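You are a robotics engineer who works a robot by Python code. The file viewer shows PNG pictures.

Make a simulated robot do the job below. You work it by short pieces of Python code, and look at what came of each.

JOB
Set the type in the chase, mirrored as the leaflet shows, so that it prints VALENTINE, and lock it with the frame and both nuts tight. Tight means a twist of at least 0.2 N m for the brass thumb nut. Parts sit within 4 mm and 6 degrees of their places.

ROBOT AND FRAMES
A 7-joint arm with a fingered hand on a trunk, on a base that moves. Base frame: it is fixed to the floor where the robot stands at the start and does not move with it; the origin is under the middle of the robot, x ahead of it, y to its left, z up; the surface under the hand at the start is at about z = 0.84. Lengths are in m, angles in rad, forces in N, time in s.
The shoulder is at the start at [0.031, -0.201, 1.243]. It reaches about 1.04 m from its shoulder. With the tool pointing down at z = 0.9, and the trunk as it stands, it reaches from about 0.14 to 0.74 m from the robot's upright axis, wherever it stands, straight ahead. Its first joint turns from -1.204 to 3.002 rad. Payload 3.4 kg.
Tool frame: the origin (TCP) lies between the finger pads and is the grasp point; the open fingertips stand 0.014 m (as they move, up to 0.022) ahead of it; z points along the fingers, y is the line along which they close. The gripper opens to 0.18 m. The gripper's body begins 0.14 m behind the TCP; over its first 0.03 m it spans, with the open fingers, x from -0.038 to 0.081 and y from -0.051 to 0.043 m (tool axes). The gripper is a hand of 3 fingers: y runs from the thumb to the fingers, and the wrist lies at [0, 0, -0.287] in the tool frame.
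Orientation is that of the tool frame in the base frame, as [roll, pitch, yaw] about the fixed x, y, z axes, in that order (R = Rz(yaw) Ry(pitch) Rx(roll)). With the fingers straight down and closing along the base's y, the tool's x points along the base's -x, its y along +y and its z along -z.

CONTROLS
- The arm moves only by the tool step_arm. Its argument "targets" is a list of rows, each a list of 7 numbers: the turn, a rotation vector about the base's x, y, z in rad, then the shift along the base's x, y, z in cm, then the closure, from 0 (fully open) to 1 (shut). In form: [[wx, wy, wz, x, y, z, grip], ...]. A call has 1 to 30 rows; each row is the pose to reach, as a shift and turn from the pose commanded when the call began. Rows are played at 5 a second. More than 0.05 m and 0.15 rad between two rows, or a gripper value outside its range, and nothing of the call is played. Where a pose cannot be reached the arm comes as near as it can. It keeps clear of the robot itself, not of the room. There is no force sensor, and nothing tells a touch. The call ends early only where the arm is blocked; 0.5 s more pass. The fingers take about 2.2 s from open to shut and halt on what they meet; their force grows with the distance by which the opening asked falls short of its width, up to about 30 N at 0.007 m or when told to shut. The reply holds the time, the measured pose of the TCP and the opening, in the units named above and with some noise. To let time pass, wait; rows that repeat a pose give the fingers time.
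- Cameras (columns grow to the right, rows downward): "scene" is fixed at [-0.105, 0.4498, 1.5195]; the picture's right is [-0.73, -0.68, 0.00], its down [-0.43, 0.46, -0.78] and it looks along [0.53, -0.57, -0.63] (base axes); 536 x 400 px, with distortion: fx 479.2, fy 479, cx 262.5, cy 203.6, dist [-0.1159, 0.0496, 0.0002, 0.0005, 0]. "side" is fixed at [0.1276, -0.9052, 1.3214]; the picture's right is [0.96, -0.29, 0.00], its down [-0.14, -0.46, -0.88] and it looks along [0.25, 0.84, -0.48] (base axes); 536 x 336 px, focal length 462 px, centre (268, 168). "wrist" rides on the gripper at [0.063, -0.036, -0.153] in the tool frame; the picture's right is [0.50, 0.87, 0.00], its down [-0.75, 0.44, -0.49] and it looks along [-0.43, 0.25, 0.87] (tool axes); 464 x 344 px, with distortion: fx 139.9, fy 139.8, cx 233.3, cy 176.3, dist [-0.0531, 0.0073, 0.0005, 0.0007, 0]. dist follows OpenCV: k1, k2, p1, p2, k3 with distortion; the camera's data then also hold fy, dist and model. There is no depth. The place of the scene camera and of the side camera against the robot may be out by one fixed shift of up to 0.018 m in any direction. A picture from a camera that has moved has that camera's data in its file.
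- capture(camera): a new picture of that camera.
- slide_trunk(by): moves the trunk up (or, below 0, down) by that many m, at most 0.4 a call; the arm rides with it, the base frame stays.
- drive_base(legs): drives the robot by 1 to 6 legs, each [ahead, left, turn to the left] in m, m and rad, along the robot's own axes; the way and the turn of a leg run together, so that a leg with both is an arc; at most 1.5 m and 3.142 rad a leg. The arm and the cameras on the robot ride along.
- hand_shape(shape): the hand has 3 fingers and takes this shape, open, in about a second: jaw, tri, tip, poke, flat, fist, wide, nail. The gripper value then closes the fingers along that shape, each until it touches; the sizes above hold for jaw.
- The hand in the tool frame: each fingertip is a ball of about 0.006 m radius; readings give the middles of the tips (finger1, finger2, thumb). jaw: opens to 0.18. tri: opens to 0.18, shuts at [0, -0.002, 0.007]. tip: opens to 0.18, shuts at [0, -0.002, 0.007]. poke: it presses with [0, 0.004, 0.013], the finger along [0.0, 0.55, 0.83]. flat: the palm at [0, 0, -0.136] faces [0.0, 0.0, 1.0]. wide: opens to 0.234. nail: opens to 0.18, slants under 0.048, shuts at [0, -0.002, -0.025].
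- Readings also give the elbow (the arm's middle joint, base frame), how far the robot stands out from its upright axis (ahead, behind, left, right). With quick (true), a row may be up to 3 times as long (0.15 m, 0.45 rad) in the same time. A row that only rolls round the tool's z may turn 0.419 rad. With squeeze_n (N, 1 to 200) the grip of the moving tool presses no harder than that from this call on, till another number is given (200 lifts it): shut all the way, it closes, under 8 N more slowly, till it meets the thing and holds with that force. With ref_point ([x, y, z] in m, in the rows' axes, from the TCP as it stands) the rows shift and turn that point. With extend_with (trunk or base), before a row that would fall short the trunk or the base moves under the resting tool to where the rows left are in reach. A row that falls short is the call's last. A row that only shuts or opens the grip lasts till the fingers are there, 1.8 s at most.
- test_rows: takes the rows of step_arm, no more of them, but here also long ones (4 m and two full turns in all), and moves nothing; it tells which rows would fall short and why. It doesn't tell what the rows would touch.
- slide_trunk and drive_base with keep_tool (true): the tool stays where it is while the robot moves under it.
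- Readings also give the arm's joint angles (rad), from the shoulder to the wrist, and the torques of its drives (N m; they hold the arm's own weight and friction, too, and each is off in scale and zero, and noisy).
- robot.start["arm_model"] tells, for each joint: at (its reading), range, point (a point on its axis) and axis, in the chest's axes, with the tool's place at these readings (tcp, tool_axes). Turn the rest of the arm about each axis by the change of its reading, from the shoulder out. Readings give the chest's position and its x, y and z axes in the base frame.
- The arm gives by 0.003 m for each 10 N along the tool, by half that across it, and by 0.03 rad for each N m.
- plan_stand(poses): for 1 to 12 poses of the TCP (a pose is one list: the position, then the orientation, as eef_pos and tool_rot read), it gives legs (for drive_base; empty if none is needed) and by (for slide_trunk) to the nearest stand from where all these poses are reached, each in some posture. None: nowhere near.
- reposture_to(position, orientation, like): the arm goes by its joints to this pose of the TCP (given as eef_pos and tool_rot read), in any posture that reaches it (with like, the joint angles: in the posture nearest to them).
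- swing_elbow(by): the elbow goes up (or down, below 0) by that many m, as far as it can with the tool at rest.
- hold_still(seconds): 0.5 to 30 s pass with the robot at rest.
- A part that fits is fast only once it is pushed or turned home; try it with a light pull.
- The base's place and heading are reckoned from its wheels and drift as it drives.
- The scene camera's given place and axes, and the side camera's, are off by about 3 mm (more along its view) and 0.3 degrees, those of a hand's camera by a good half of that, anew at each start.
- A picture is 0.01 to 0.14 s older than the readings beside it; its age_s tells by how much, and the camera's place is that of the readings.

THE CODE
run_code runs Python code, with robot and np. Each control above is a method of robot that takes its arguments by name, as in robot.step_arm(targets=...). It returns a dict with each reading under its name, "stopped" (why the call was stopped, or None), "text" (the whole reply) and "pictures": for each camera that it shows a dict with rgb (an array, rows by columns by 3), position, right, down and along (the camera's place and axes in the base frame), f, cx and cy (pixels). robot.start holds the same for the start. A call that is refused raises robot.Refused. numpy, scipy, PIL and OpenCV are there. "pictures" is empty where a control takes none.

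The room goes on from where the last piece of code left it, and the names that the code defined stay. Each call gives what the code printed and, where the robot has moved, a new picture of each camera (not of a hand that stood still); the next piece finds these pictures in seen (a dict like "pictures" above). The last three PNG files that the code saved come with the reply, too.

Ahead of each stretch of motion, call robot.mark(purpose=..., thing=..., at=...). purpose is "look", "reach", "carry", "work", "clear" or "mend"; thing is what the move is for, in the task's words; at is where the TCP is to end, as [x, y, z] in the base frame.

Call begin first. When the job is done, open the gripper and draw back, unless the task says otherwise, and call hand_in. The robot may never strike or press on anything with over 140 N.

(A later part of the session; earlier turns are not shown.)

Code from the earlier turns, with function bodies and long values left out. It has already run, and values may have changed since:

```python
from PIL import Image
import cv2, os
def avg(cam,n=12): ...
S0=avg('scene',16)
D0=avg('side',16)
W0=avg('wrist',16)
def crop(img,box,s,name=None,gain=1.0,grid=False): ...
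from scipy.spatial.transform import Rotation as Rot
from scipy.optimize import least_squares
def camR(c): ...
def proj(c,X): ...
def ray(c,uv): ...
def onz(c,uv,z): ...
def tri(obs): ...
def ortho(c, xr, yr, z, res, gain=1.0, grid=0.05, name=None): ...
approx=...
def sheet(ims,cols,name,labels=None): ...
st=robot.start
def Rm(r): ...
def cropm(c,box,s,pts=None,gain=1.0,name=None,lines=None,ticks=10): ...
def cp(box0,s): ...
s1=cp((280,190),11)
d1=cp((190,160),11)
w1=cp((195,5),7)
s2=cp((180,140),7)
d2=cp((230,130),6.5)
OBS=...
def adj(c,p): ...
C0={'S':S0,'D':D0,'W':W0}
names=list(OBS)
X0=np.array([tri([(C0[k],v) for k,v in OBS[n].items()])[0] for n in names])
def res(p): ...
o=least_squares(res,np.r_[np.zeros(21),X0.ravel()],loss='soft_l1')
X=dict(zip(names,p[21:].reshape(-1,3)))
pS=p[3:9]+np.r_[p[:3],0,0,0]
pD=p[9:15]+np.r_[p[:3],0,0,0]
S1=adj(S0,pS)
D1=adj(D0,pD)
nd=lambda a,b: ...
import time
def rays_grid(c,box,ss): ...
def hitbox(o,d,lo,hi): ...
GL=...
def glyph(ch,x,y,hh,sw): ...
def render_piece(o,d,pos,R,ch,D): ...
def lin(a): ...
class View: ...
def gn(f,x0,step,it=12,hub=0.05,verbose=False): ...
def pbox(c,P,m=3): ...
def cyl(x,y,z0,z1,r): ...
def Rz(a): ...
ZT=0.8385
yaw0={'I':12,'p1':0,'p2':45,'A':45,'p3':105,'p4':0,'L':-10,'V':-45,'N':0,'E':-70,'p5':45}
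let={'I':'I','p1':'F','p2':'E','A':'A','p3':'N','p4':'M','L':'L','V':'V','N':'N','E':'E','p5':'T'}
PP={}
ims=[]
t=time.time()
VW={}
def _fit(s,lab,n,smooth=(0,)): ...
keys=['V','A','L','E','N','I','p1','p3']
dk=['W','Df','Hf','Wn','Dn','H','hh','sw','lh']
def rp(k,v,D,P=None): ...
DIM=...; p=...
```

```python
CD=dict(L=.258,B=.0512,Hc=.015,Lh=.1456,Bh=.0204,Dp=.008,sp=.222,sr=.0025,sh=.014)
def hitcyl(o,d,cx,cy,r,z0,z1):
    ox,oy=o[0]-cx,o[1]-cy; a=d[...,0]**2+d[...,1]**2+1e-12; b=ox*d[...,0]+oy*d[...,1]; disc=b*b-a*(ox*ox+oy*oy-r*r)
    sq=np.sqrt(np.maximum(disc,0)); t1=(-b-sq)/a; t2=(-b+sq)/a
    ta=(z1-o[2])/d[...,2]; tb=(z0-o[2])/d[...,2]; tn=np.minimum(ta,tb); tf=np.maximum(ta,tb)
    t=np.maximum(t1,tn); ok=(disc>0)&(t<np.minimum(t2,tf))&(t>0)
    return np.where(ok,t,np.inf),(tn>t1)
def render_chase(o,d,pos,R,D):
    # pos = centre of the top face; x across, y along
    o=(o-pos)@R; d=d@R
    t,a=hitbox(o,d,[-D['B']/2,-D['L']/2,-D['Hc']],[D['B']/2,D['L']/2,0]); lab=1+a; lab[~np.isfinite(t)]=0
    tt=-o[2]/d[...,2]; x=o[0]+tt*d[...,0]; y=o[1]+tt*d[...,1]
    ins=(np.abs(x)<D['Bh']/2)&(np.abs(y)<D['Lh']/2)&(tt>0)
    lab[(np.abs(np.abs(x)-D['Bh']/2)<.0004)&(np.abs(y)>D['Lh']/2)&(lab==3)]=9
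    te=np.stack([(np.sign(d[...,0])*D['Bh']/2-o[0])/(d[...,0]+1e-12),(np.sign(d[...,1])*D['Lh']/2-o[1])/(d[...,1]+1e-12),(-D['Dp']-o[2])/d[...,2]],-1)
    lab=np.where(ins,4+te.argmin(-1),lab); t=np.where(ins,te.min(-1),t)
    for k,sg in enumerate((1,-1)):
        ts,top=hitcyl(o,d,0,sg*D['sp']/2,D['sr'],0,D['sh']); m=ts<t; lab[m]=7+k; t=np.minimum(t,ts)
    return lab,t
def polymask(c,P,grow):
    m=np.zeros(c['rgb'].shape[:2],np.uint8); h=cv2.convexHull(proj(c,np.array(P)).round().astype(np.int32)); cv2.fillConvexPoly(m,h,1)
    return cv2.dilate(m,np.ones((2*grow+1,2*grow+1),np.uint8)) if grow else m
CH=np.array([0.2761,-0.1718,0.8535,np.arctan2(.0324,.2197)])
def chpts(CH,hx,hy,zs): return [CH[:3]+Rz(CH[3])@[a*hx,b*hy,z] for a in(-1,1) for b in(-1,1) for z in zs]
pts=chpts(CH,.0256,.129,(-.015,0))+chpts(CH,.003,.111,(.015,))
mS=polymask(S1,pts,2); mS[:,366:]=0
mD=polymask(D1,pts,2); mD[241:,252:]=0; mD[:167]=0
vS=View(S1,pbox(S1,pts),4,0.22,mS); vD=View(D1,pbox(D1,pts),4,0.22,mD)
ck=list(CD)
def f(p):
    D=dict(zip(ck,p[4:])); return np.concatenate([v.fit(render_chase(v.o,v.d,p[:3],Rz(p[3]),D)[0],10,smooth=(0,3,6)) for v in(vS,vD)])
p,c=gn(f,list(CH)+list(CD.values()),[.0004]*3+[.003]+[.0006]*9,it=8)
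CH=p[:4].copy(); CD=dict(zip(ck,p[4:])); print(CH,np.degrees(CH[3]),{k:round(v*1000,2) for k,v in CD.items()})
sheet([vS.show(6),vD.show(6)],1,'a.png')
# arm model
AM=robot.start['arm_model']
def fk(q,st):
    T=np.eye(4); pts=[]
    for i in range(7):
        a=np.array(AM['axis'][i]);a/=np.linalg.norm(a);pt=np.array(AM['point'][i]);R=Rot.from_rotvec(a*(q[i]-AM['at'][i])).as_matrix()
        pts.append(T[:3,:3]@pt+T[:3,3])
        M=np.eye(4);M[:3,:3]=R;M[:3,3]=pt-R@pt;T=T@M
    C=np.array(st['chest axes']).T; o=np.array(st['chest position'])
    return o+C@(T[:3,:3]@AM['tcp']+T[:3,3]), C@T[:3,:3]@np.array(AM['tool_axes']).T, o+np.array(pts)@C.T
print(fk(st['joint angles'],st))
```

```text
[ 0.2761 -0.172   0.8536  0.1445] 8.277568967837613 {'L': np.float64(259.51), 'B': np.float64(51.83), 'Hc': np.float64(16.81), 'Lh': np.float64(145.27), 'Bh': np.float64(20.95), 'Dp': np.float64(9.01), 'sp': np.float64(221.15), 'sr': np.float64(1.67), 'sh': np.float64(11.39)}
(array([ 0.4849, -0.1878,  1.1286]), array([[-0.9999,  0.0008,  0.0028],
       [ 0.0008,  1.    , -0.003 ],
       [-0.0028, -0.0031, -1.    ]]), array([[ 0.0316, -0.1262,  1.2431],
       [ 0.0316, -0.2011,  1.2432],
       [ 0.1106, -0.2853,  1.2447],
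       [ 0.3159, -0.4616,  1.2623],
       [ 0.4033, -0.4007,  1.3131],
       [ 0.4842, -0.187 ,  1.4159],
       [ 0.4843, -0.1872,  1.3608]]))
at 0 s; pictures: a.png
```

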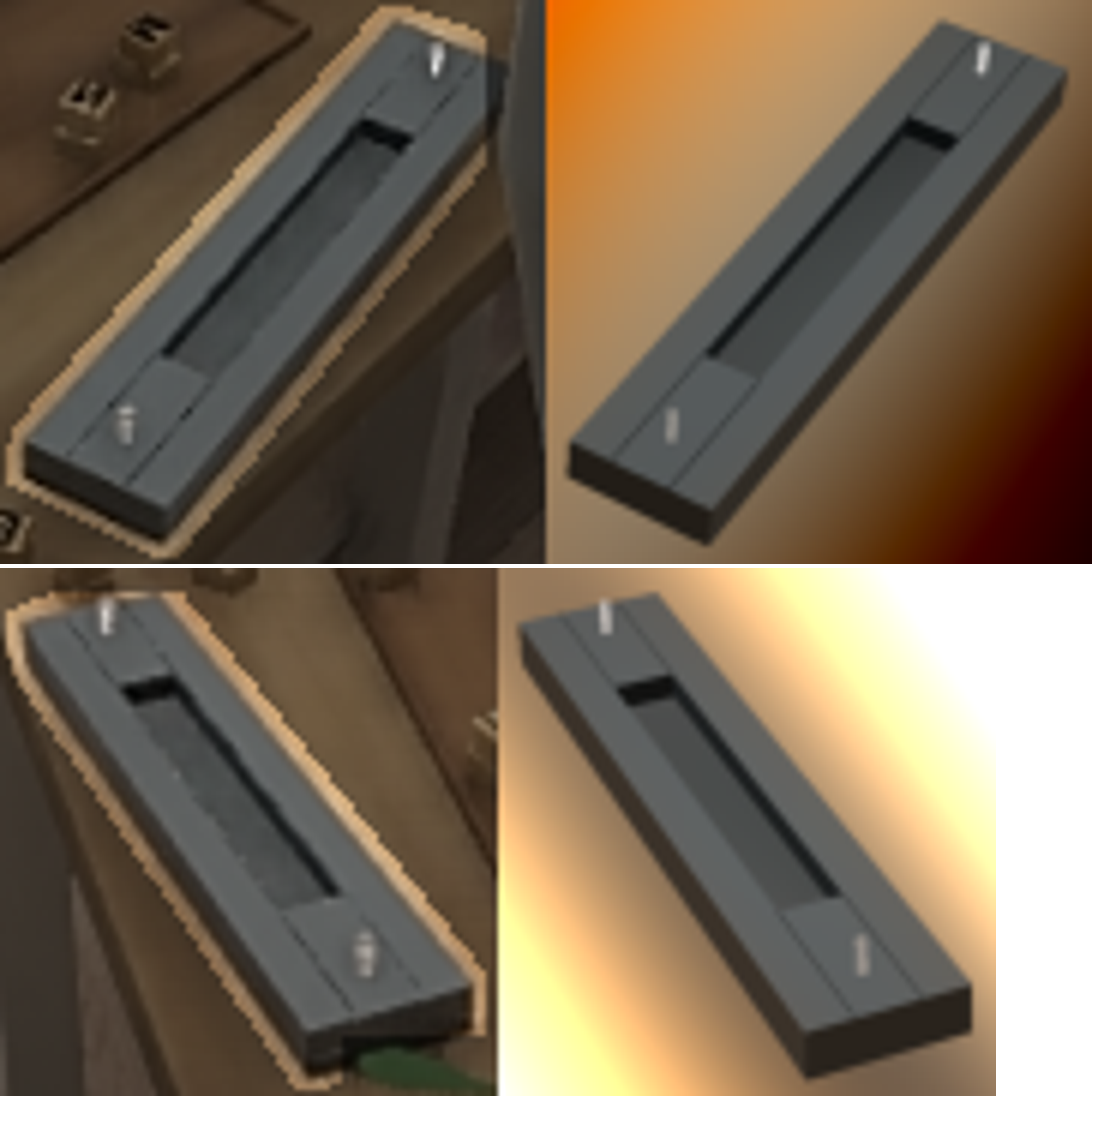

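```python
from scipy.spatial.transform import Slerp
R0=np.diag([-1.,1,-1])
def RH(psi,tilt=None):
    R=Rz(np.radians(psi))@R0
    return R if tilt is None else Rot.from_rotvec(np.radians(tilt)).as_matrix()@R
# pose noise, from standing captures
ps=[robot.capture(camera='wrist')['pictures']['wrist'] for i in range(12)]
print('pos sd',np.std([p['position'] for p in ps],0),'axis sd',np.std([p['along'] for p in ps],0), np.mean([p['position'] for p in ps],0))
CMD={'p':np.array(st['eef_pos'],float),'psi':0.0,'tilt':np.zeros(3),'g':0.0}
LAST={'r':st}
def G(w): return float(np.clip(1-w/0.18,0,1))
def plan(wps,v=0.04,w=8.0,blend=0.3,ease=True,minrows=1):
    """wps: list of dicts p,psi,tilt,g,(v); smooth rows through them"""
    cur=dict(CMD); K=[np.r_[cur['p'],cur['psi'],cur['tilt'],cur['g']]]; T=[0]
    for q in wps:
        cur={**cur,**{k:x for k,x in q.items() if k in CMD}}; k=np.r_[cur['p'],cur['psi'],cur['tilt'],cur['g']]; d=k-K[-1]
        T.append(T[-1]+max(np.linalg.norm(d[:3])/q.get('v',v),np.hypot(d[3],np.linalg.norm(d[4:7]))/q.get('w',w),abs(d[7])/0.1,q.get('n',0),1e-3)); K.append(k)
    K=np.array(K);T=np.array(T); sm=1.6 if ease else 0.01
    n=max(int(np.ceil(T[-1]+sm-1e-6)),minrows); sc=(T[-1]+sm)/n; out=[]
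    for i in range(1,n+1):
        tt=i*sc-np.linspace(0,sm,21); out.append(np.stack([np.interp(tt,T,K[:,j]) for j in range(8)],1).mean(0))
    out[-1]=K[-1]; return out
def torows(out):
    Rc=RH(CMD['psi'],CMD['tilt'])
    return [[*map(float,Rot.from_matrix(RH(k[3],k[4:7])@Rc.T).as_rotvec()),*map(float,(k[:3]-CMD['p'])*100),float(np.clip(k[7],0,1))] for k in out]
def psiof(R): return np.degrees(np.arctan2(-R[0,1],R[1,1]))%360
def rep(r):
    R=Rm(r); e=Rot.from_matrix(R@RH(CMD['psi'],CMD['tilt']).T).as_rotvec()
    print('t',r['time_s'],'stopped',r['stopped'],'pos',r['eef_pos'],'err mm',((np.array(r['eef_pos'])-CMD['p'])*1000).round(1),'rot err deg',np.degrees(e).round(2),'w',r['width'],'q',r['joint angles'])
def go(wps,sq=None,quiet=False,**kw):
    out=plan(wps,**kw)
    while out:
        part,out=out[:30],out[30:]
        r=robot.step_arm(targets=torows(part),**({'squeeze_n':sq} if sq else {}))
        k=part[-1]; CMD.update(p=k[:3].copy(),psi=k[3],tilt=k[4:7].copy(),g=k[7]); LAST['r']=r
        if r['stopped']: print(r['text']); break
    if not quiet: rep(r)
    return r
def test(wps,**kw):
    out=plan(wps,**kw); n=len(out)
    if n>30: out=[out[int(round(i))] for i in np.linspace(0,n-1,30)]
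    r=robot.test_rows(targets=torows(out)); print(n,'rows:',r['text'])
test([dict(p=[.3126,-.006,.93],psi=129.8,g=.78),dict(p=[.3126,-.006,.862])])
test([dict(p=[.3126,-.006,.93],psi=129.8,g=.78),dict(p=[.285,-.236,.89],psi=188.3),dict(p=[.285,-.236,.868])])
test([dict(p=[.3126,-.006,.93],psi=129.8,g=.78),dict(p=[.372,-.03,.87],psi=218),dict(p=[.6,-.38,.87],psi=225)])
test([dict(p=[.3126,-.006,.93],psi=129.8,g=.78),dict(p=[.374,.219,.86],psi=188),dict(p=[.26,-.06,.87],psi=225)])
```

```text
pos sd [0. 0. 0.] axis sd [0. 0. 0.] [ 0.4266 -0.2294  1.2791]
20 rows: every row is in reach
fingertips at the last pose, as now bent (base frame): [[0.327, -0.1, 0.856], [0.221, 0.028, 0.856], [0.384, 0.056, 0.856]]
26 rows: would fall short: row 24, 25, 26 (row 24: joint 6, 7 at its end (1 is at the shoulder); short by 0.012 m and 2.705 rad; another posture of the arm reaches the last pose; with extend_with the robot looks for a place from which the rows are in reach)
fingertips at the last pose, as now bent (base frame): [[0.372, -0.271, 0.862], [0.208, -0.295, 0.862], [0.269, -0.14, 0.862]]
40 rows: would fall short: row 18, 19, 20, 21, 22, 23, 24, 25, 26, 27, 28, 29, 30 (row 18: joint 3, 7 at its end (1 is at the shoulder); short by 0.005 m and 2.985 rad; another posture of the arm reaches the last pose; with extend_with the robot looks for a place from which the rows are in reach)
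fingertips at the last pose, as now bent (base frame): [[0.691, -0.354, 0.864], [0.573, -0.472, 0.864], [0.53, -0.311, 0.864]]
33 rows: would fall short: row 22, 23, 24, 25, 26, 27, 28, 29, 30 (row 22: the arm would meet the robot's body; short by 0.014 m and 2.775 rad; another posture of the arm reaches the last pose; with extend_with the robot looks for a place from which the rows are in reach)
fingertips at the last pose, as now bent (base frame): [[0.351, -0.034, 0.864], [0.233, -0.152, 0.864], [0.19, 0.009, 0.864]]
at 0 s; pictures: scene, wrist, side
```

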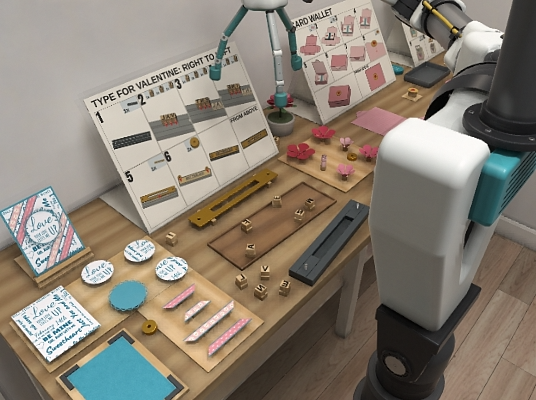

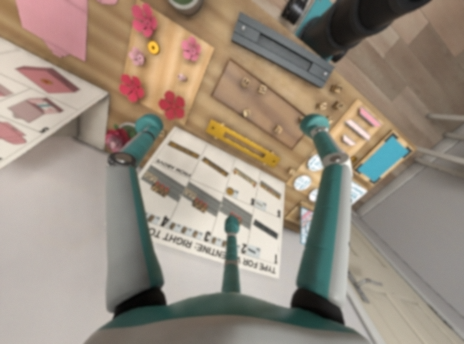

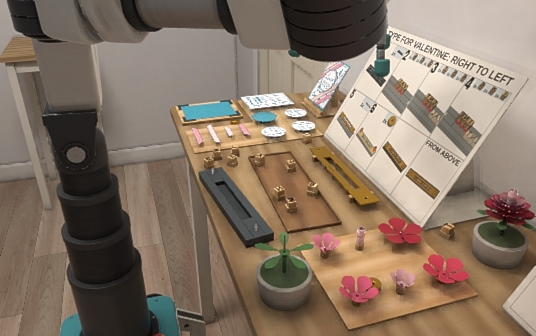

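```python
def torows(out):
    Rc=RH(CMD['psi'],CMD['tilt']); rows=[]; prev=np.zeros(3)
    for k in out:
        w=Rot.from_matrix(RH(k[3],k[4:7])@Rc.T).as_rotvec(); a=np.linalg.norm(w)
        if a>1e-6: w=min([w,w*(a-2*np.pi)/a],key=lambda u:np.linalg.norm(u-prev))
        prev=w; rows.append([*map(float,w),*map(float,(k[:3]-CMD['p'])*100),float(np.clip(k[7],0,1))])
    return rows
def test(wps,**kw):
    out=plan(wps,**kw); n=len(out)
    if n>30: out=[out[int(round(i))] for i in np.linspace(0,n-1,30)]
    r=robot.test_rows(targets=torows(out)); print(n,'rows:',r['text'].split('\n')[0])
a=dict(p=[.3126,-.006,.93],psi=129.8,g=.78)
test([a,dict(p=[.285,-.236,.89],psi=188.3),dict(p=[.285,-.236,.868])])
test([a,dict(p=[.372,-.03,.87],psi=218),dict(p=[.6,-.38,.87],psi=225)])
test([a,dict(p=[.374,.219,.86],psi=188),dict(p=[.26,-.06,.87],psi=225)])
test([a,dict(p=[.285,-.236,.89],psi=278.3),dict(p=[.26,-.1,.868])])
test([a,dict(p=[.292,-.282,.87],psi=188),dict(psi=-20)])
test([a,dict(p=[.292,-.282,.87],psi=188),dict(psi=330)])
```

```text
26 rows: every row is in reach
40 rows: every row is in reach
33 rows: every row is in reach
40 rows: every row is in reach
52 rows: every row is in reach
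43 rows: would fall short: row 29, 30 (row 29: joint 7 at its end (1 is at the shoulder); short by 0.0 m and 0.175 rad; another posture of the arm reaches the last pose; with extend_with the robot looks for a place from which the rows are in reach)
at 0 s; pictures: scene, wrist, side
```

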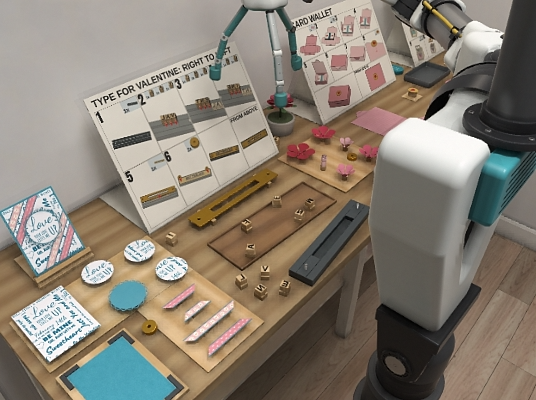

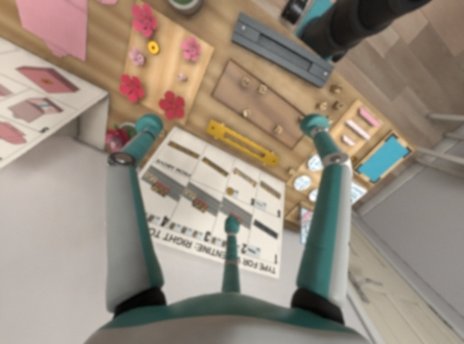

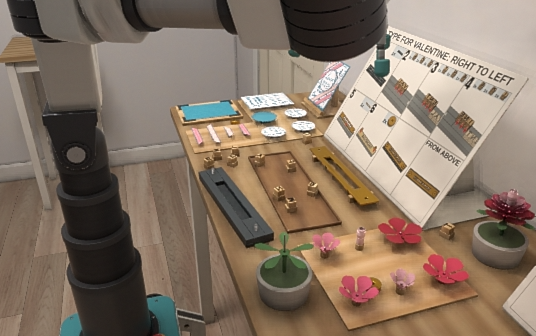

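```python
LOG=[]
def snap(tag,n=6,cams=('wrist','scene','side')):
    e={'tag':tag,'r':LAST['r'],'cmd':dict(CMD)}
    for c in cams:
        p=avg(c,n if c=='wrist' else 3); p.pop('r'); e[c]=p
    LOG.append(e); return e
LOG.append({'tag':'start','r':st,'cmd':dict(CMD),'wrist':W0,'scene':S0,'side':D0})
robot.mark(purpose='reach',thing='type V',at=[.3126,-.006,.866])
r=go([dict(p=[.3126,-.006,.94],psi=125,g=.76),dict(p=[.3126,-.006,.905],psi=129.8,g=.78,v=.025)])
print(r['text'])
e=snap('aboveV',8)
cropm(e['wrist'],(130,60,340,260),5,name='a.png',ticks=20)
cropm(e['scene'],(220,200,320,310),9,gain=1.3,name='b.png')
cropm(e['side'],(180,90,290,190),9,gain=1.2,name='c.png')
```

```text
t 5.1 stopped None pos [0.3118, -0.0039, 0.9059] err mm [-0.8  2.1  0.9] rot err deg [ 0.09 -0.19  0.12] w 0.041 q [1.454, 0.478, -1.559, 2.171, -1.723, 1.602, 0.993]
time_s: 5.1
eef_pos: [0.3118, -0.0039, 0.9059]
tool_rot: [-3.138, -0.001, -0.874]
width: 0.041
shape: jaw
fingertips: [[0.0232, 0.0128, 0.007], [-0.0238, 0.0126, 0.0069], [0.0004, -0.0258, 0.0074]]
joint angles: [1.454, 0.478, -1.559, 2.171, -1.723, 1.602, 0.993]
joint torques: [18.67, -0.04, 8.41, 1.45, 0.69, 0.13, -0.07]
elbow: [0.383, -0.35, 1.1892]
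joints allow a turn about the tool's z of: [2.094, -4.014]
trunk travel left (down, up): [-0.35, 0.192]
robot x, y, heading: [0.0033, -0.0033, 0.0]
stands out: [0.459, 0.256, 0.238, 0.416]
chest position: [0.0143, -0.0034, 1.244]
chest axes: [[0.9992, 0.0001, -0.039], [0.0, 1.0, 0.0028], [0.039, -0.0028, 0.9992]]
at 5 s; pictures: scene, wrist, side, a.png, b.png, c.png
```

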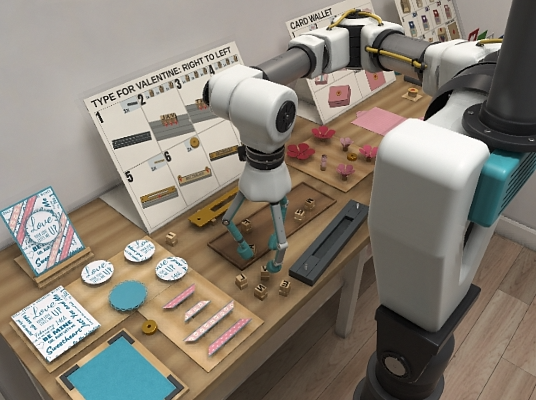

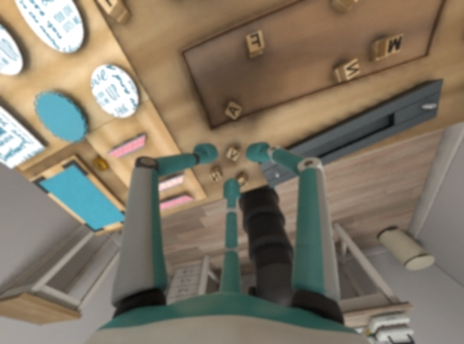

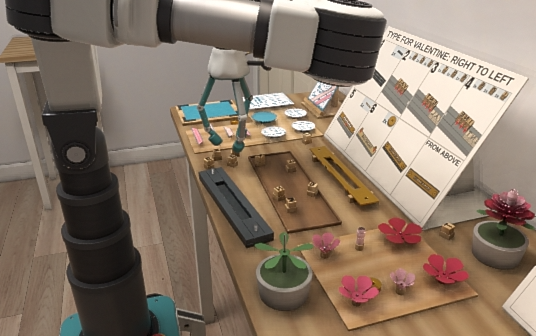

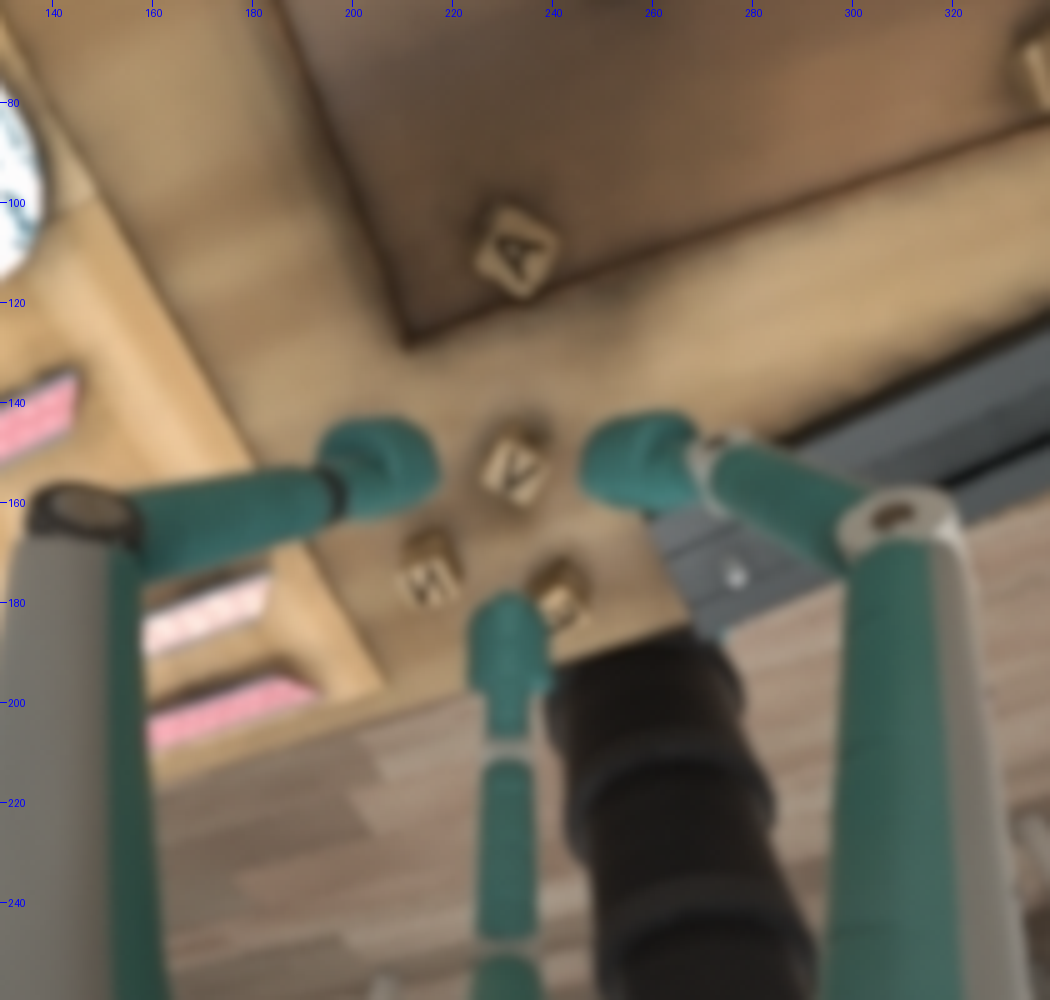

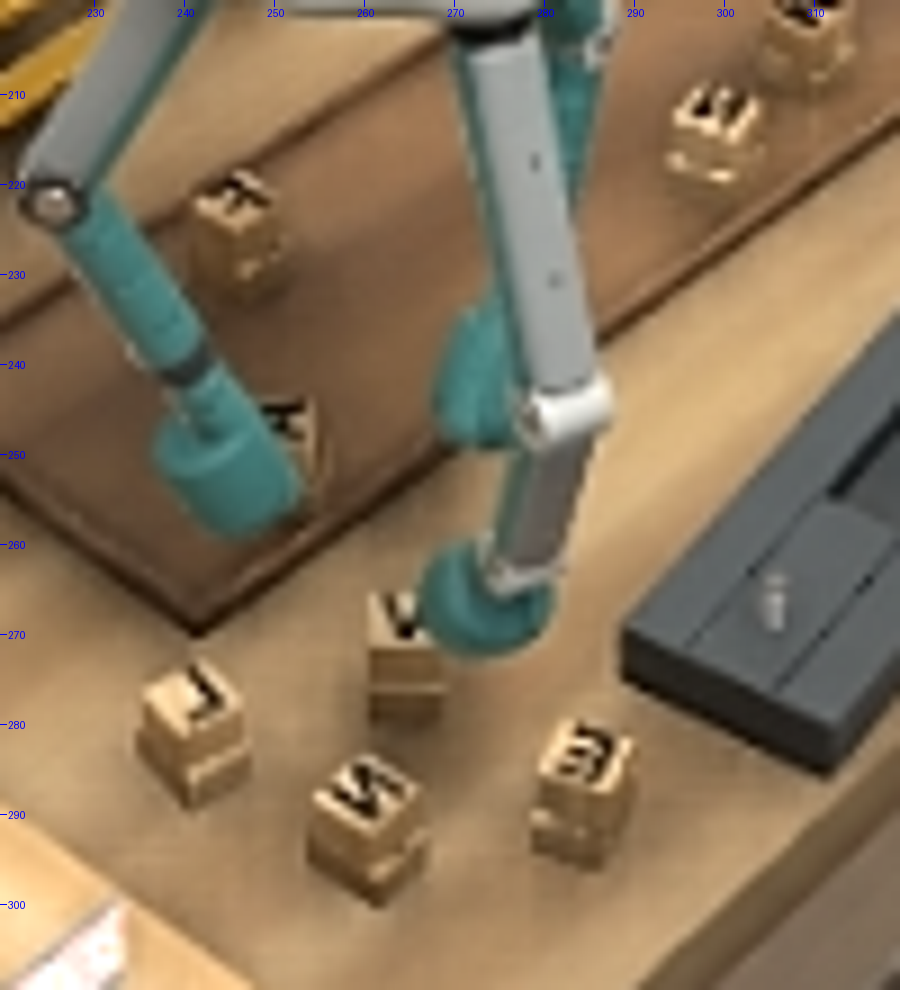

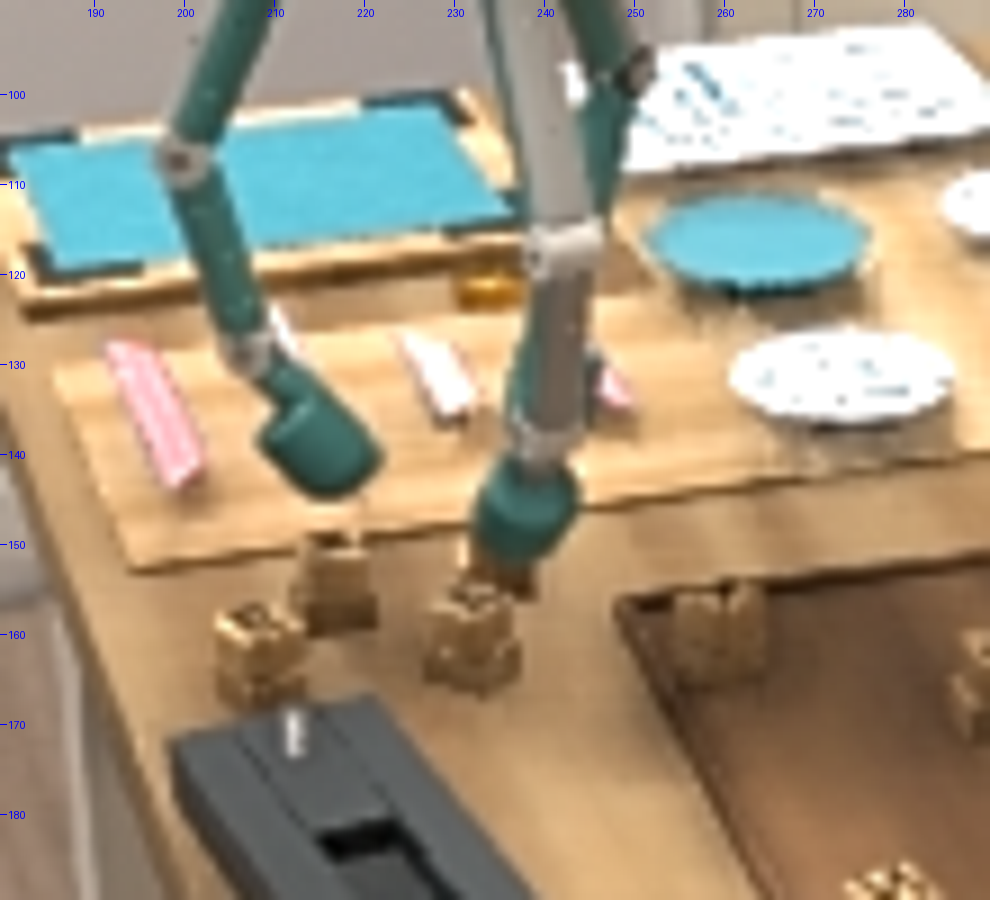

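```python
def tipsw(r): return np.array(r['eef_pos'])+np.array(r['fingertips'])@Rm(r).T
def ring(c,X,rad):
    v=X-c['position']; v/=np.linalg.norm(v); a=np.cross(v,[0,0,1.]); a/=np.linalg.norm(a); b=np.cross(v,a)
    return [X+rad*(np.cos(t)*a+np.sin(t)*b) for t in np.linspace(0,6.2832,25)]
tp=tipsw(e['r'])
def fix(c,which):
    return adj(c,{'scene':pS,'side':pD}[which])
Sx,Dx=fix(e['scene'],'scene'),fix(e['side'],'side'); Wx=e['wrist']
a=cropm(Wx,(185,125,285,210),7,[e['r']['eef_pos']],lines=[ring(Wx,t,.006) for t in tp],ticks=10)
b=cropm(Sx,(230,228,290,283),11,lines=[ring(Sx,t,.006) for t in tp],gain=1.3)
c=cropm(Dx,(198,118,258,170),11,lines=[ring(Dx,t,.006) for t in tp],gain=1.3)
sheet([a,b,c],2,'a.png')
def fingermask(c,grow=2):
    im=np.asarray(c['rgb'],np.float32); m=((im[...,1]-im[...,0])>12)&((im[...,2]-im[...,0])>8)&(im[...,1]>im[...,2]-6)
    return cv2.dilate(m.astype(np.uint8),np.ones((2*grow+1,2*grow+1),np.uint8))==0
DIM.update(W=.016,Wn=.0158)
ZT=0.8370
ims=[]
for k in ['V','A','N','p1','p3']:
    P=PP[k].copy(); v=View(Wx,pbox(Wx,cyl(P[0],P[1],P[2],P[2]+.022,.012),4),4,1.1,fingermask(Wx))
    def f(q):
        v.sig=abs(q[3]); return rp(k,v,DIM,np.array([q[0],q[1],P[2],q[2]]))
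    q,c=gn(f,[*P[[0,1,3]],1.1],[.0004,.0004,.04,.1],it=20); print(k,((q[:2]-P[:2])*1000).round(2),np.degrees(q[2]-P[3]).round(1),q[3].round(2),round(c,3)); ims.append(v.show(7))
sheet(ims,3,'b.png')
```

```text
V [-2.1   3.09] -1.4 1.16 1.049
A [-7.   -1.65] -28.4 1.35 3.686
N [-1.69  3.99] -9.5 1.29 0.697
p1 [-1.85  1.04] 0.1 1.51 5.229
p3 [-4.04 -0.16] -0.8 1.48 7.929
at 5 s; pictures: a.png, b.png
```

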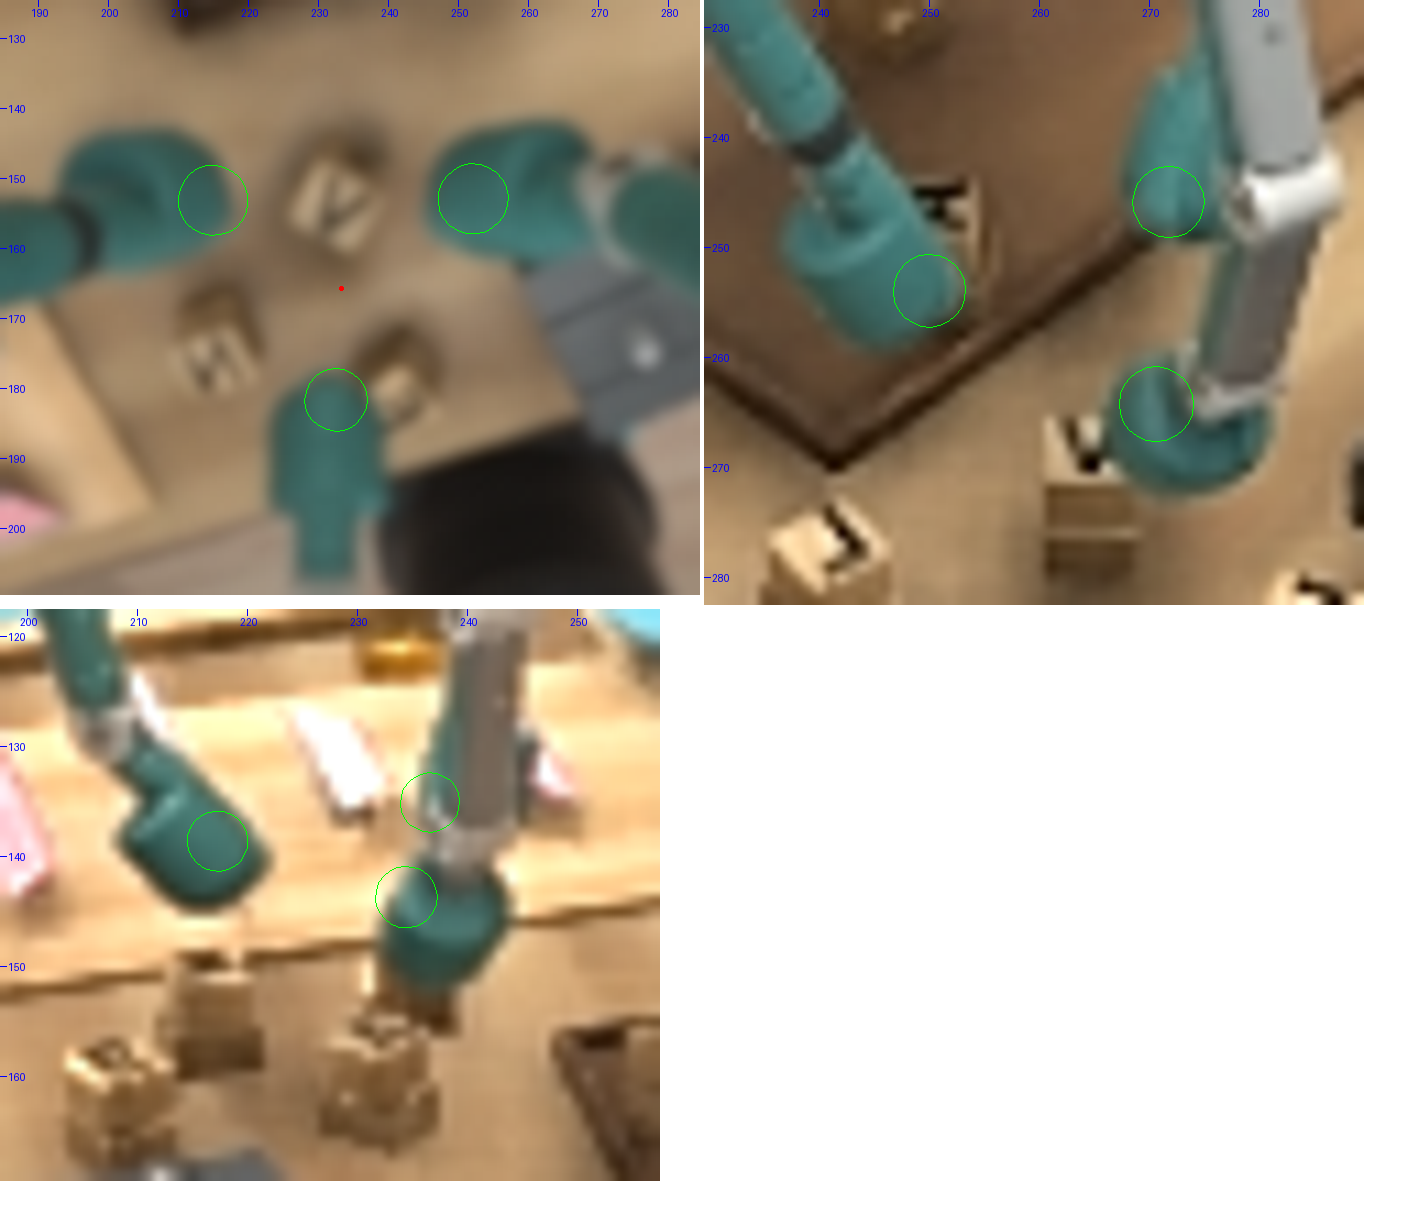

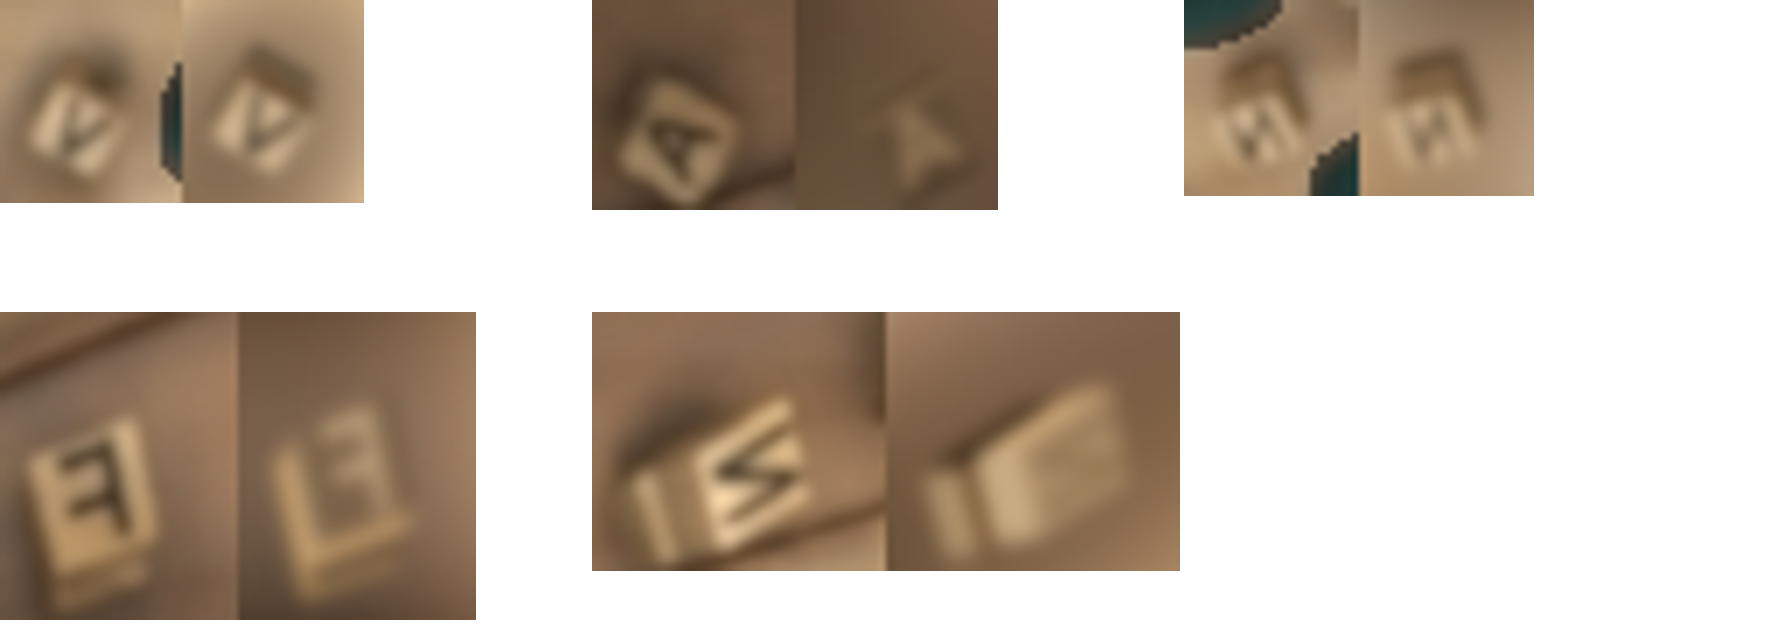

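```python
def fitpiece(c,k,P,sig,mask=None,search=0.0,m=4,ss=4,fityaw=True):
    P=np.array(P,float); v=View(c,pbox(c,cyl(P[0],P[1],P[2],P[2]+.023,.012+search*.6),m),ss,sig,mask)
    f=lambda q:rp(k,v,DIM,np.array([q[0],q[1],P[2],q[2] if fityaw else P[3]]))
    q0=P[[0,1,3]]
    if search:
        g=np.arange(-search,search+1e-9,.0012); q0=min([q0+[a,b,0] for a in g for b in g],key=lambda q:np.sum(f(q)**2))
        return fitpiece(c,k,[q0[0],q0[1],P[2],P[3]],sig,mask,0,m,ss,fityaw)
    q,cst=gn(f,q0,[.0004,.0004,.04],it=20)
    return np.array([q[0],q[1],P[2],q[2] if fityaw else P[3]]),v,cst
top=lambda P:P[:3]+[0,0,DIM['H']]
ims=[]; e1=LOG[1]; W1=e1['wrist']
for k in ['V','A','N','p1','p3','p4','I']:
    Q,v,c=fitpiece(W1,k,PP[k],1.15,fingermask(W1),search=.007); print(k,((Q-PP[k])[:2]*1000).round(2),np.degrees(Q[3]-PP[k][3]).round(1),round(c,3)); ims.append(v.show(6))
    OBS.setdefault('P'+k,{})['W1']=proj(W1,top(Q))
for k in ['V','A','L','E','N','I','p1','p3','p4']:
    Q,v,c=fitpiece(S1,k,PP[k],.22,m=2,ss=5); OBS.setdefault('P'+k,{})['S']=proj(S1,top(Q))
for k in ['A','E','I','p1','p3','p4','V']:
    Q,v,c=fitpiece(D1,k,PP[k],.22,m=2,ss=5,search=.003,fityaw=False); OBS['P'+k]['D']=proj(D1,top(Q)); print('D',k,((Q-PP[k])[:2]*1000).round(2)); ims.append(v.show(9))
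sheet(ims,4,'a.png')
cropm(W1,(330,0,464,150),8,[X[n] for n in names],name='b.png',gain=1.2)
cropm(W1,(80,30,300,200),5,[X[n] for n in names],name='c.png',gain=1.2)
```

```text
V [-2.14  3.2 ] -0.9 1.091
A [-4.9  5.1] 3.3 2.559
N [-1.78  3.91] -6.8 0.665
p1 [-4.47  5.22] 0.9 2.64
p3 [-4.38  4.51] -0.7 6.483
p4 [-3.55  5.08] 0.6 9.167
I [-3.3   4.13] -0.2 13.072
D A [-0.29 -2.36]
D E [ 0.94 -6.14]
D I [-0.21  9.88]
D p1 [ 0.11 -2.11]
D p3 [ 0.21 -1.77]
D p4 [-0.33 -1.14]
D V [ 0.49 -6.63]
at 5 s; pictures: b.png, c.png
```

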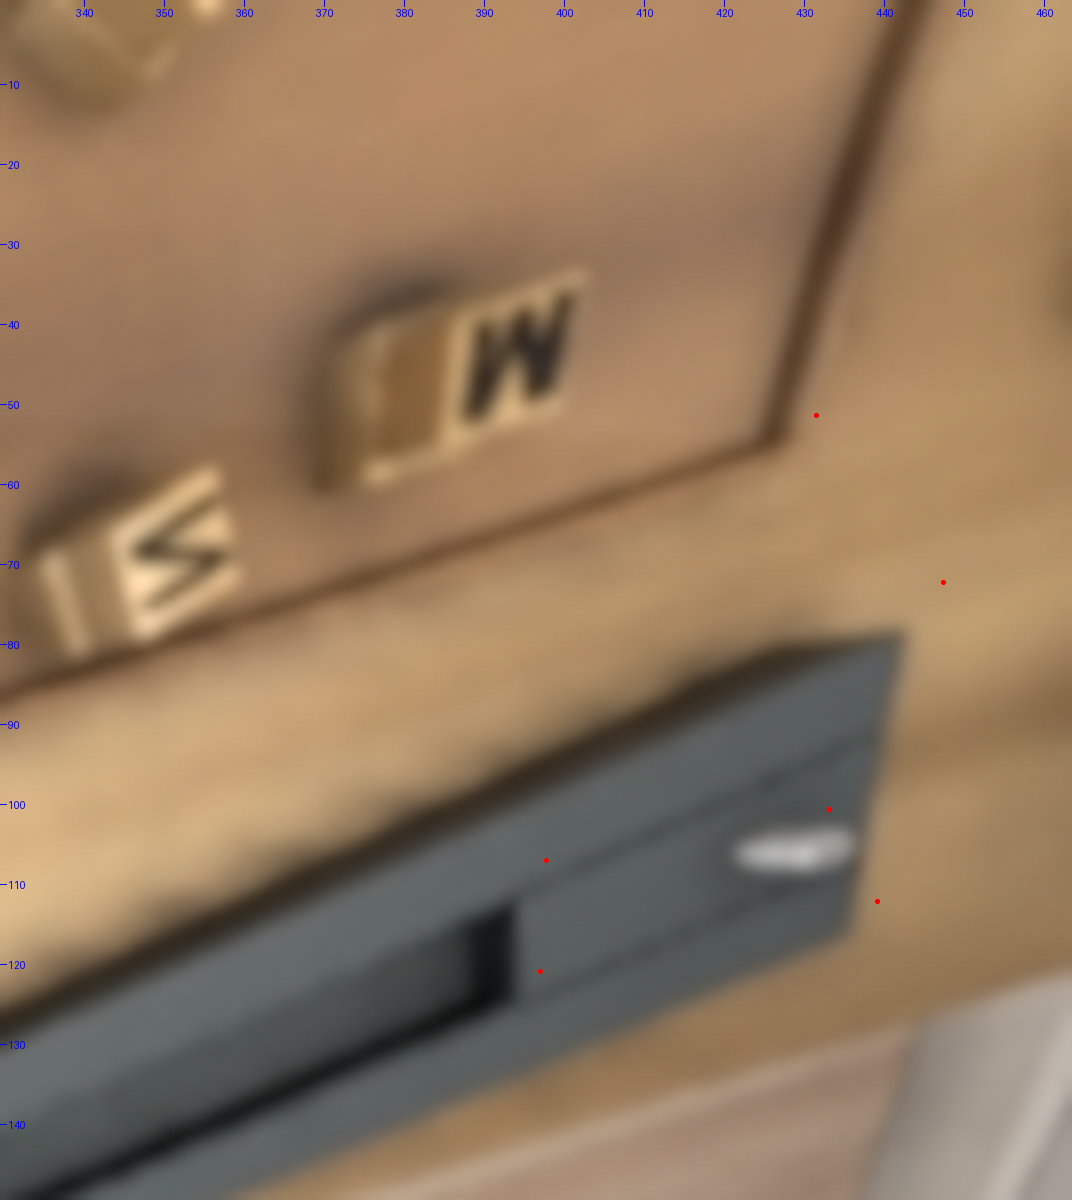

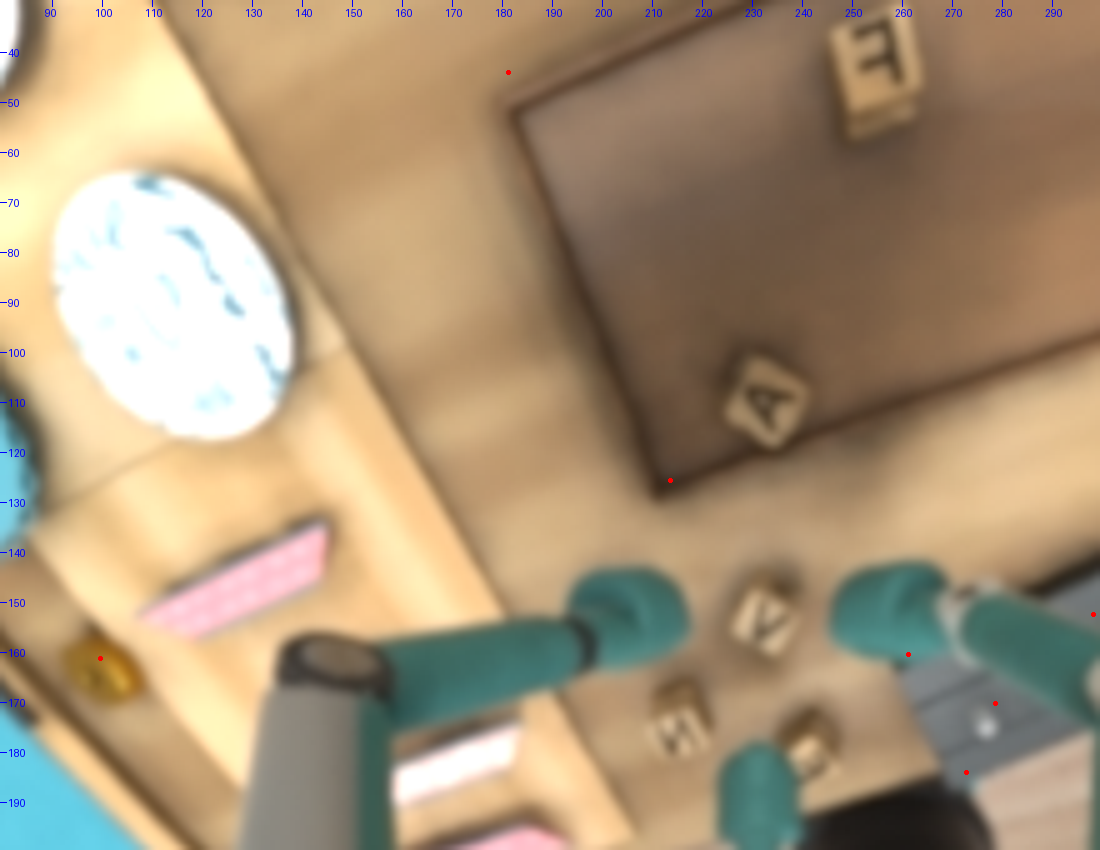

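```python
wb=cp((330,0),8); wc=cp((80,30),5)
for n,uv in {'cFR':wb(906,632),'cNR':wb(851,935),'hFR':wb(516,901),'hNR':wb(513,1005),'sR':wb(795,852),'tNR':wb(786,446),'tFL':wc(505,105),'tNL':wc(655,497),'sL':wc(986,724),'nL':wc(100,672),'cNL':wc(948,793)}.items(): OBS[n]['W1']=uv
for k in ['E','I','V']: OBS['P'+k].pop('D',None)
def wadj(c,m,r):
    # m: mount correction in the tool frame
    R=Rm(r); return adj(c,np.r_[R@m[:3],R@m[3:]])
WV={'W':LOG[0],'W1':LOG[1]}
def runBA(verbose=True):
    global pS,pD,pW,X,S1,D1,PE
    names=[n for n in OBS if len(OBS[n])>=2]; wk=list(WV); nw=len(wk)
    def cams(p):
        sh=np.r_[p[:3],0,0,0]; cs={'S':adj(S0,p[3:9]+sh),'D':adj(D0,p[9:15]+sh)}
        for i,k in enumerate(wk): cs[k]=adj(wadj(WV[k]['wrist'],p[15:21],WV[k]['r']),p[21+6*i:27+6*i])
        return cs
    n0=21+6*nw; c0=cams(np.zeros(n0))
    X0=np.array([tri([(c0[k],v) for k,v in OBS[n].items()])[0] for n in names])
    def res(p):
        cs=cams(p); Xp=p[n0:].reshape(-1,3); r=[]
        for k in cs:
            idx=[i for i,n in enumerate(names) if k in OBS[n]]
            if idx: r+=list(((proj(cs[k],Xp[idx])-np.array([OBS[names[i]][k] for i in idx]))/np.array([[(.2 if names[i][0]=='P' else .9 if names[i][0] in 'tn' else .45)] for i in idx])).ravel())
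        r+=list(p[:3]/.01)+list(p[3:6]/.003)+list(p[6:9]/.004)+list(p[9:12]/.003)+list(p[12:15]/.004)+list(p[15:18]/.0018)+list(p[18:21]/.003)
        for i in range(nw): r+=list(p[21+6*i:24+6*i]/.0005)+list(p[24+6*i:27+6*i]/.002)
        ch=[Xp[names.index(n),2] for n in names[:8]]; r+=list((np.array(ch)-np.mean(ch))/.0003)
        for grp in(['PV','PN','PI'],['PA','Pp1','Pp3','Pp4']):
            z=np.array([Xp[names.index(n),2] for n in grp]); r+=list((z-z.mean())/.0003)
        q=np.array(LOG[1]['r']['eef_pos'])+Rm(LOG[1]['r'])@[0,0,.007]
        r+=list((proj(wadj(W1,p[15:21],LOG[1]['r']),q)-proj(W1,q)-[-1.9,.6])/[.25,.6])
        return np.array(r)
    o=least_squares(res,np.r_[np.zeros(n0),X0.ravel()],loss='soft_l1',x_scale=.001); p=o.x
    pS=p[3:9]+np.r_[p[:3],0,0,0]; pD=p[9:15]+np.r_[p[:3],0,0,0]; pW=p[15:21]; PE=p[21:n0].reshape(-1,6)
    X=dict(zip(names,p[n0:].reshape(-1,3))); S1=adj(S0,pS); D1=adj(D0,pD)
    print('rms',np.sqrt(np.mean(o.fun**2)),'\nS',pS,'\nD',pD,'\nW',pW,'\n',PE)
    cs=cams(p)
    if verbose:
        for n in names: print(n,X[n],{k:(proj(cs[k],X[n])-v).round(1).tolist() for k,v in OBS[n].items()})
runBA()
```

```text
rms 0.6325096853594073 
S [-0.0035  0.0034 -0.0024 -0.      0.0024  0.0013] 
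D [-0.0038  0.0023  0.0072 -0.0002  0.0041 -0.0012] 
W [ 0.0027  0.0011 -0.0009 -0.0015  0.     -0.0002] 
 [[-0.0001  0.0002  0.0002  0.0038  0.0009  0.0009]
 [ 0.0001 -0.0002 -0.0002  0.0005 -0.0006 -0.0004]]
cFL [ 0.2788 -0.0379  0.856 ] {'S': [0.2, -0.3], 'D': [-0.0, 0.4], 'W': [1.1, 1.0]}
cNL [ 0.2284 -0.045   0.856 ] {'S': [-0.3, 0.4], 'D': [-0.1, -0.2], 'W': [0.2, 0.0], 'W1': [1.0, -0.3]}
cFR [ 0.3167 -0.2936  0.8561] {'S': [-0.0, 0.3], 'D': [0.1, 0.0], 'W': [0.1, -0.6], 'W1': [-0.1, -0.3]}
cNR [ 0.2661 -0.3013  0.8561] {'D': [0.1, -0.1], 'W': [-0.4, -0.1], 'W1': [-0.2, 0.0]}
hFL [ 0.2724 -0.0957  0.8561] {'S': [-0.2, 0.1], 'D': [-0.0, -0.0], 'W': [-0.2, -0.3]}
hNL [ 0.2521 -0.0985  0.8561] {'S': [0.2, 0.2], 'D': [-0.0, 0.0], 'W': [-0.2, 0.3]}
hFR [ 0.2928 -0.2397  0.856 ] {'S': [-0.1, -0.0], 'D': [-0.5, -0.4], 'W': [-0.2, -0.1], 'W1': [0.1, -0.1]}
hNR [ 0.2729 -0.2424  0.856 ] {'S': [-0.5, -0.2], 'D': [0.1, 0.0], 'W': [0.2, -0.2], 'W1': [0.1, 0.1]}
sL [ 0.2558 -0.0599  0.8629] {'S': [0.3, -0.1], 'D': [-0.3, -0.4], 'W': [-1.0, -0.1], 'W1': [-0.4, -0.1]}
sR [ 0.2882 -0.2792  0.8623] {'S': [0.3, -0.3], 'D': [-0.5, 0.1], 'W': [0.1, 0.7], 'W1': [0.0, -0.1]}
fL [ 0.5137 -0.0188  0.8553] {'S': [0.3, 0.1], 'D': [0.3, 0.0], 'W': [0.5, 0.3]}
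fR [ 0.5186 -0.241   0.8554] {'S': [-0.1, -0.2], 'D': [-0.0, 0.1], 'W': [0.1, -0.0]}
fNL [ 0.4945 -0.0055  0.8539] {'S': [-0.0, -0.0], 'D': [0.1, 0.0], 'W': [0.2, -0.1]}
fFL [ 0.5331 -0.0036  0.8537] {'S': [-0.1, -0.3], 'D': [0.1, 0.4], 'W': [0.8, -0.0]}
fNR [ 0.4986 -0.2564  0.8544] {'S': [0.4, 0.0], 'D': [0.1, -0.0], 'W': [0.3, 0.2]}
fFR [ 0.5382 -0.2558  0.8545] {'S': [0.1, 0.1], 'D': [-0.0, -0.0], 'W': [-0.1, 0.1]}
tNR [ 0.3471 -0.2824  0.8435] {'S': [-0.7, -0.3], 'D': [1.1, -0.2], 'W': [-0.3, -0.8], 'W1': [-0.1, 0.5]}
tFR [ 0.4473 -0.2851  0.8453] {'S': [-0.1, -0.1], 'D': [-0.0, 0.1], 'W': [0.1, -0.0]}
tFL [0.4535 0.0113 0.844 ] {'S': [0.8, -0.2], 'D': [0.1, 0.5], 'W': [0.0, -0.4], 'W1': [-0.7, -0.0]}
tNL [0.3534 0.0141 0.8448] {'S': [-0.4, 0.0], 'D': [0.7, 0.1], 'W1': [0.3, 0.5]}
nR [ 0.4206 -0.4511  0.8514] {'S': [0.2, 0.1], 'D': [0.0, -0.0], 'W': [-0.0, 0.1]}
nL [0.3703 0.2207 0.8486] {'S': [0.4, 0.1], 'D': [0.3, 1.0], 'W': [-0.2, 1.4], 'W1': [-0.3, 0.6]}
PV [ 0.3109 -0.0056  0.8599] {'W1': [-0.0, 0.0], 'S': [0.0, -0.1]}
PA [ 0.3684 -0.0264  0.8642] {'W1': [-0.1, -0.1], 'S': [0.2, 0.1], 'D': [-0.0, -0.0]}
PN [0.2844 0.0355 0.86  ] {'W1': [0.2, 0.1], 'S': [-0.2, 0.0]}
Pp1 [ 0.425  -0.0728  0.8641] {'W1': [-0.0, -0.1], 'S': [0.1, 0.1], 'D': [-0.2, -0.0]}
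Pp3 [ 0.3652 -0.173   0.8642] {'W1': [-0.0, -0.1], 'S': [0.1, 0.1], 'D': [-0.1, 0.0]}
Pp4 [ 0.3752 -0.2183  0.864 ] {'W1': [0.0, 0.3], 'S': [-0.3, -0.2], 'D': [0.4, 0.0]}
PI [0.5129 0.0578 0.8601] {'W1': [0.0, -0.0], 'S': [-0.1, 0.0]}
at 5 s; pictures: none, as the robot has not moved
```

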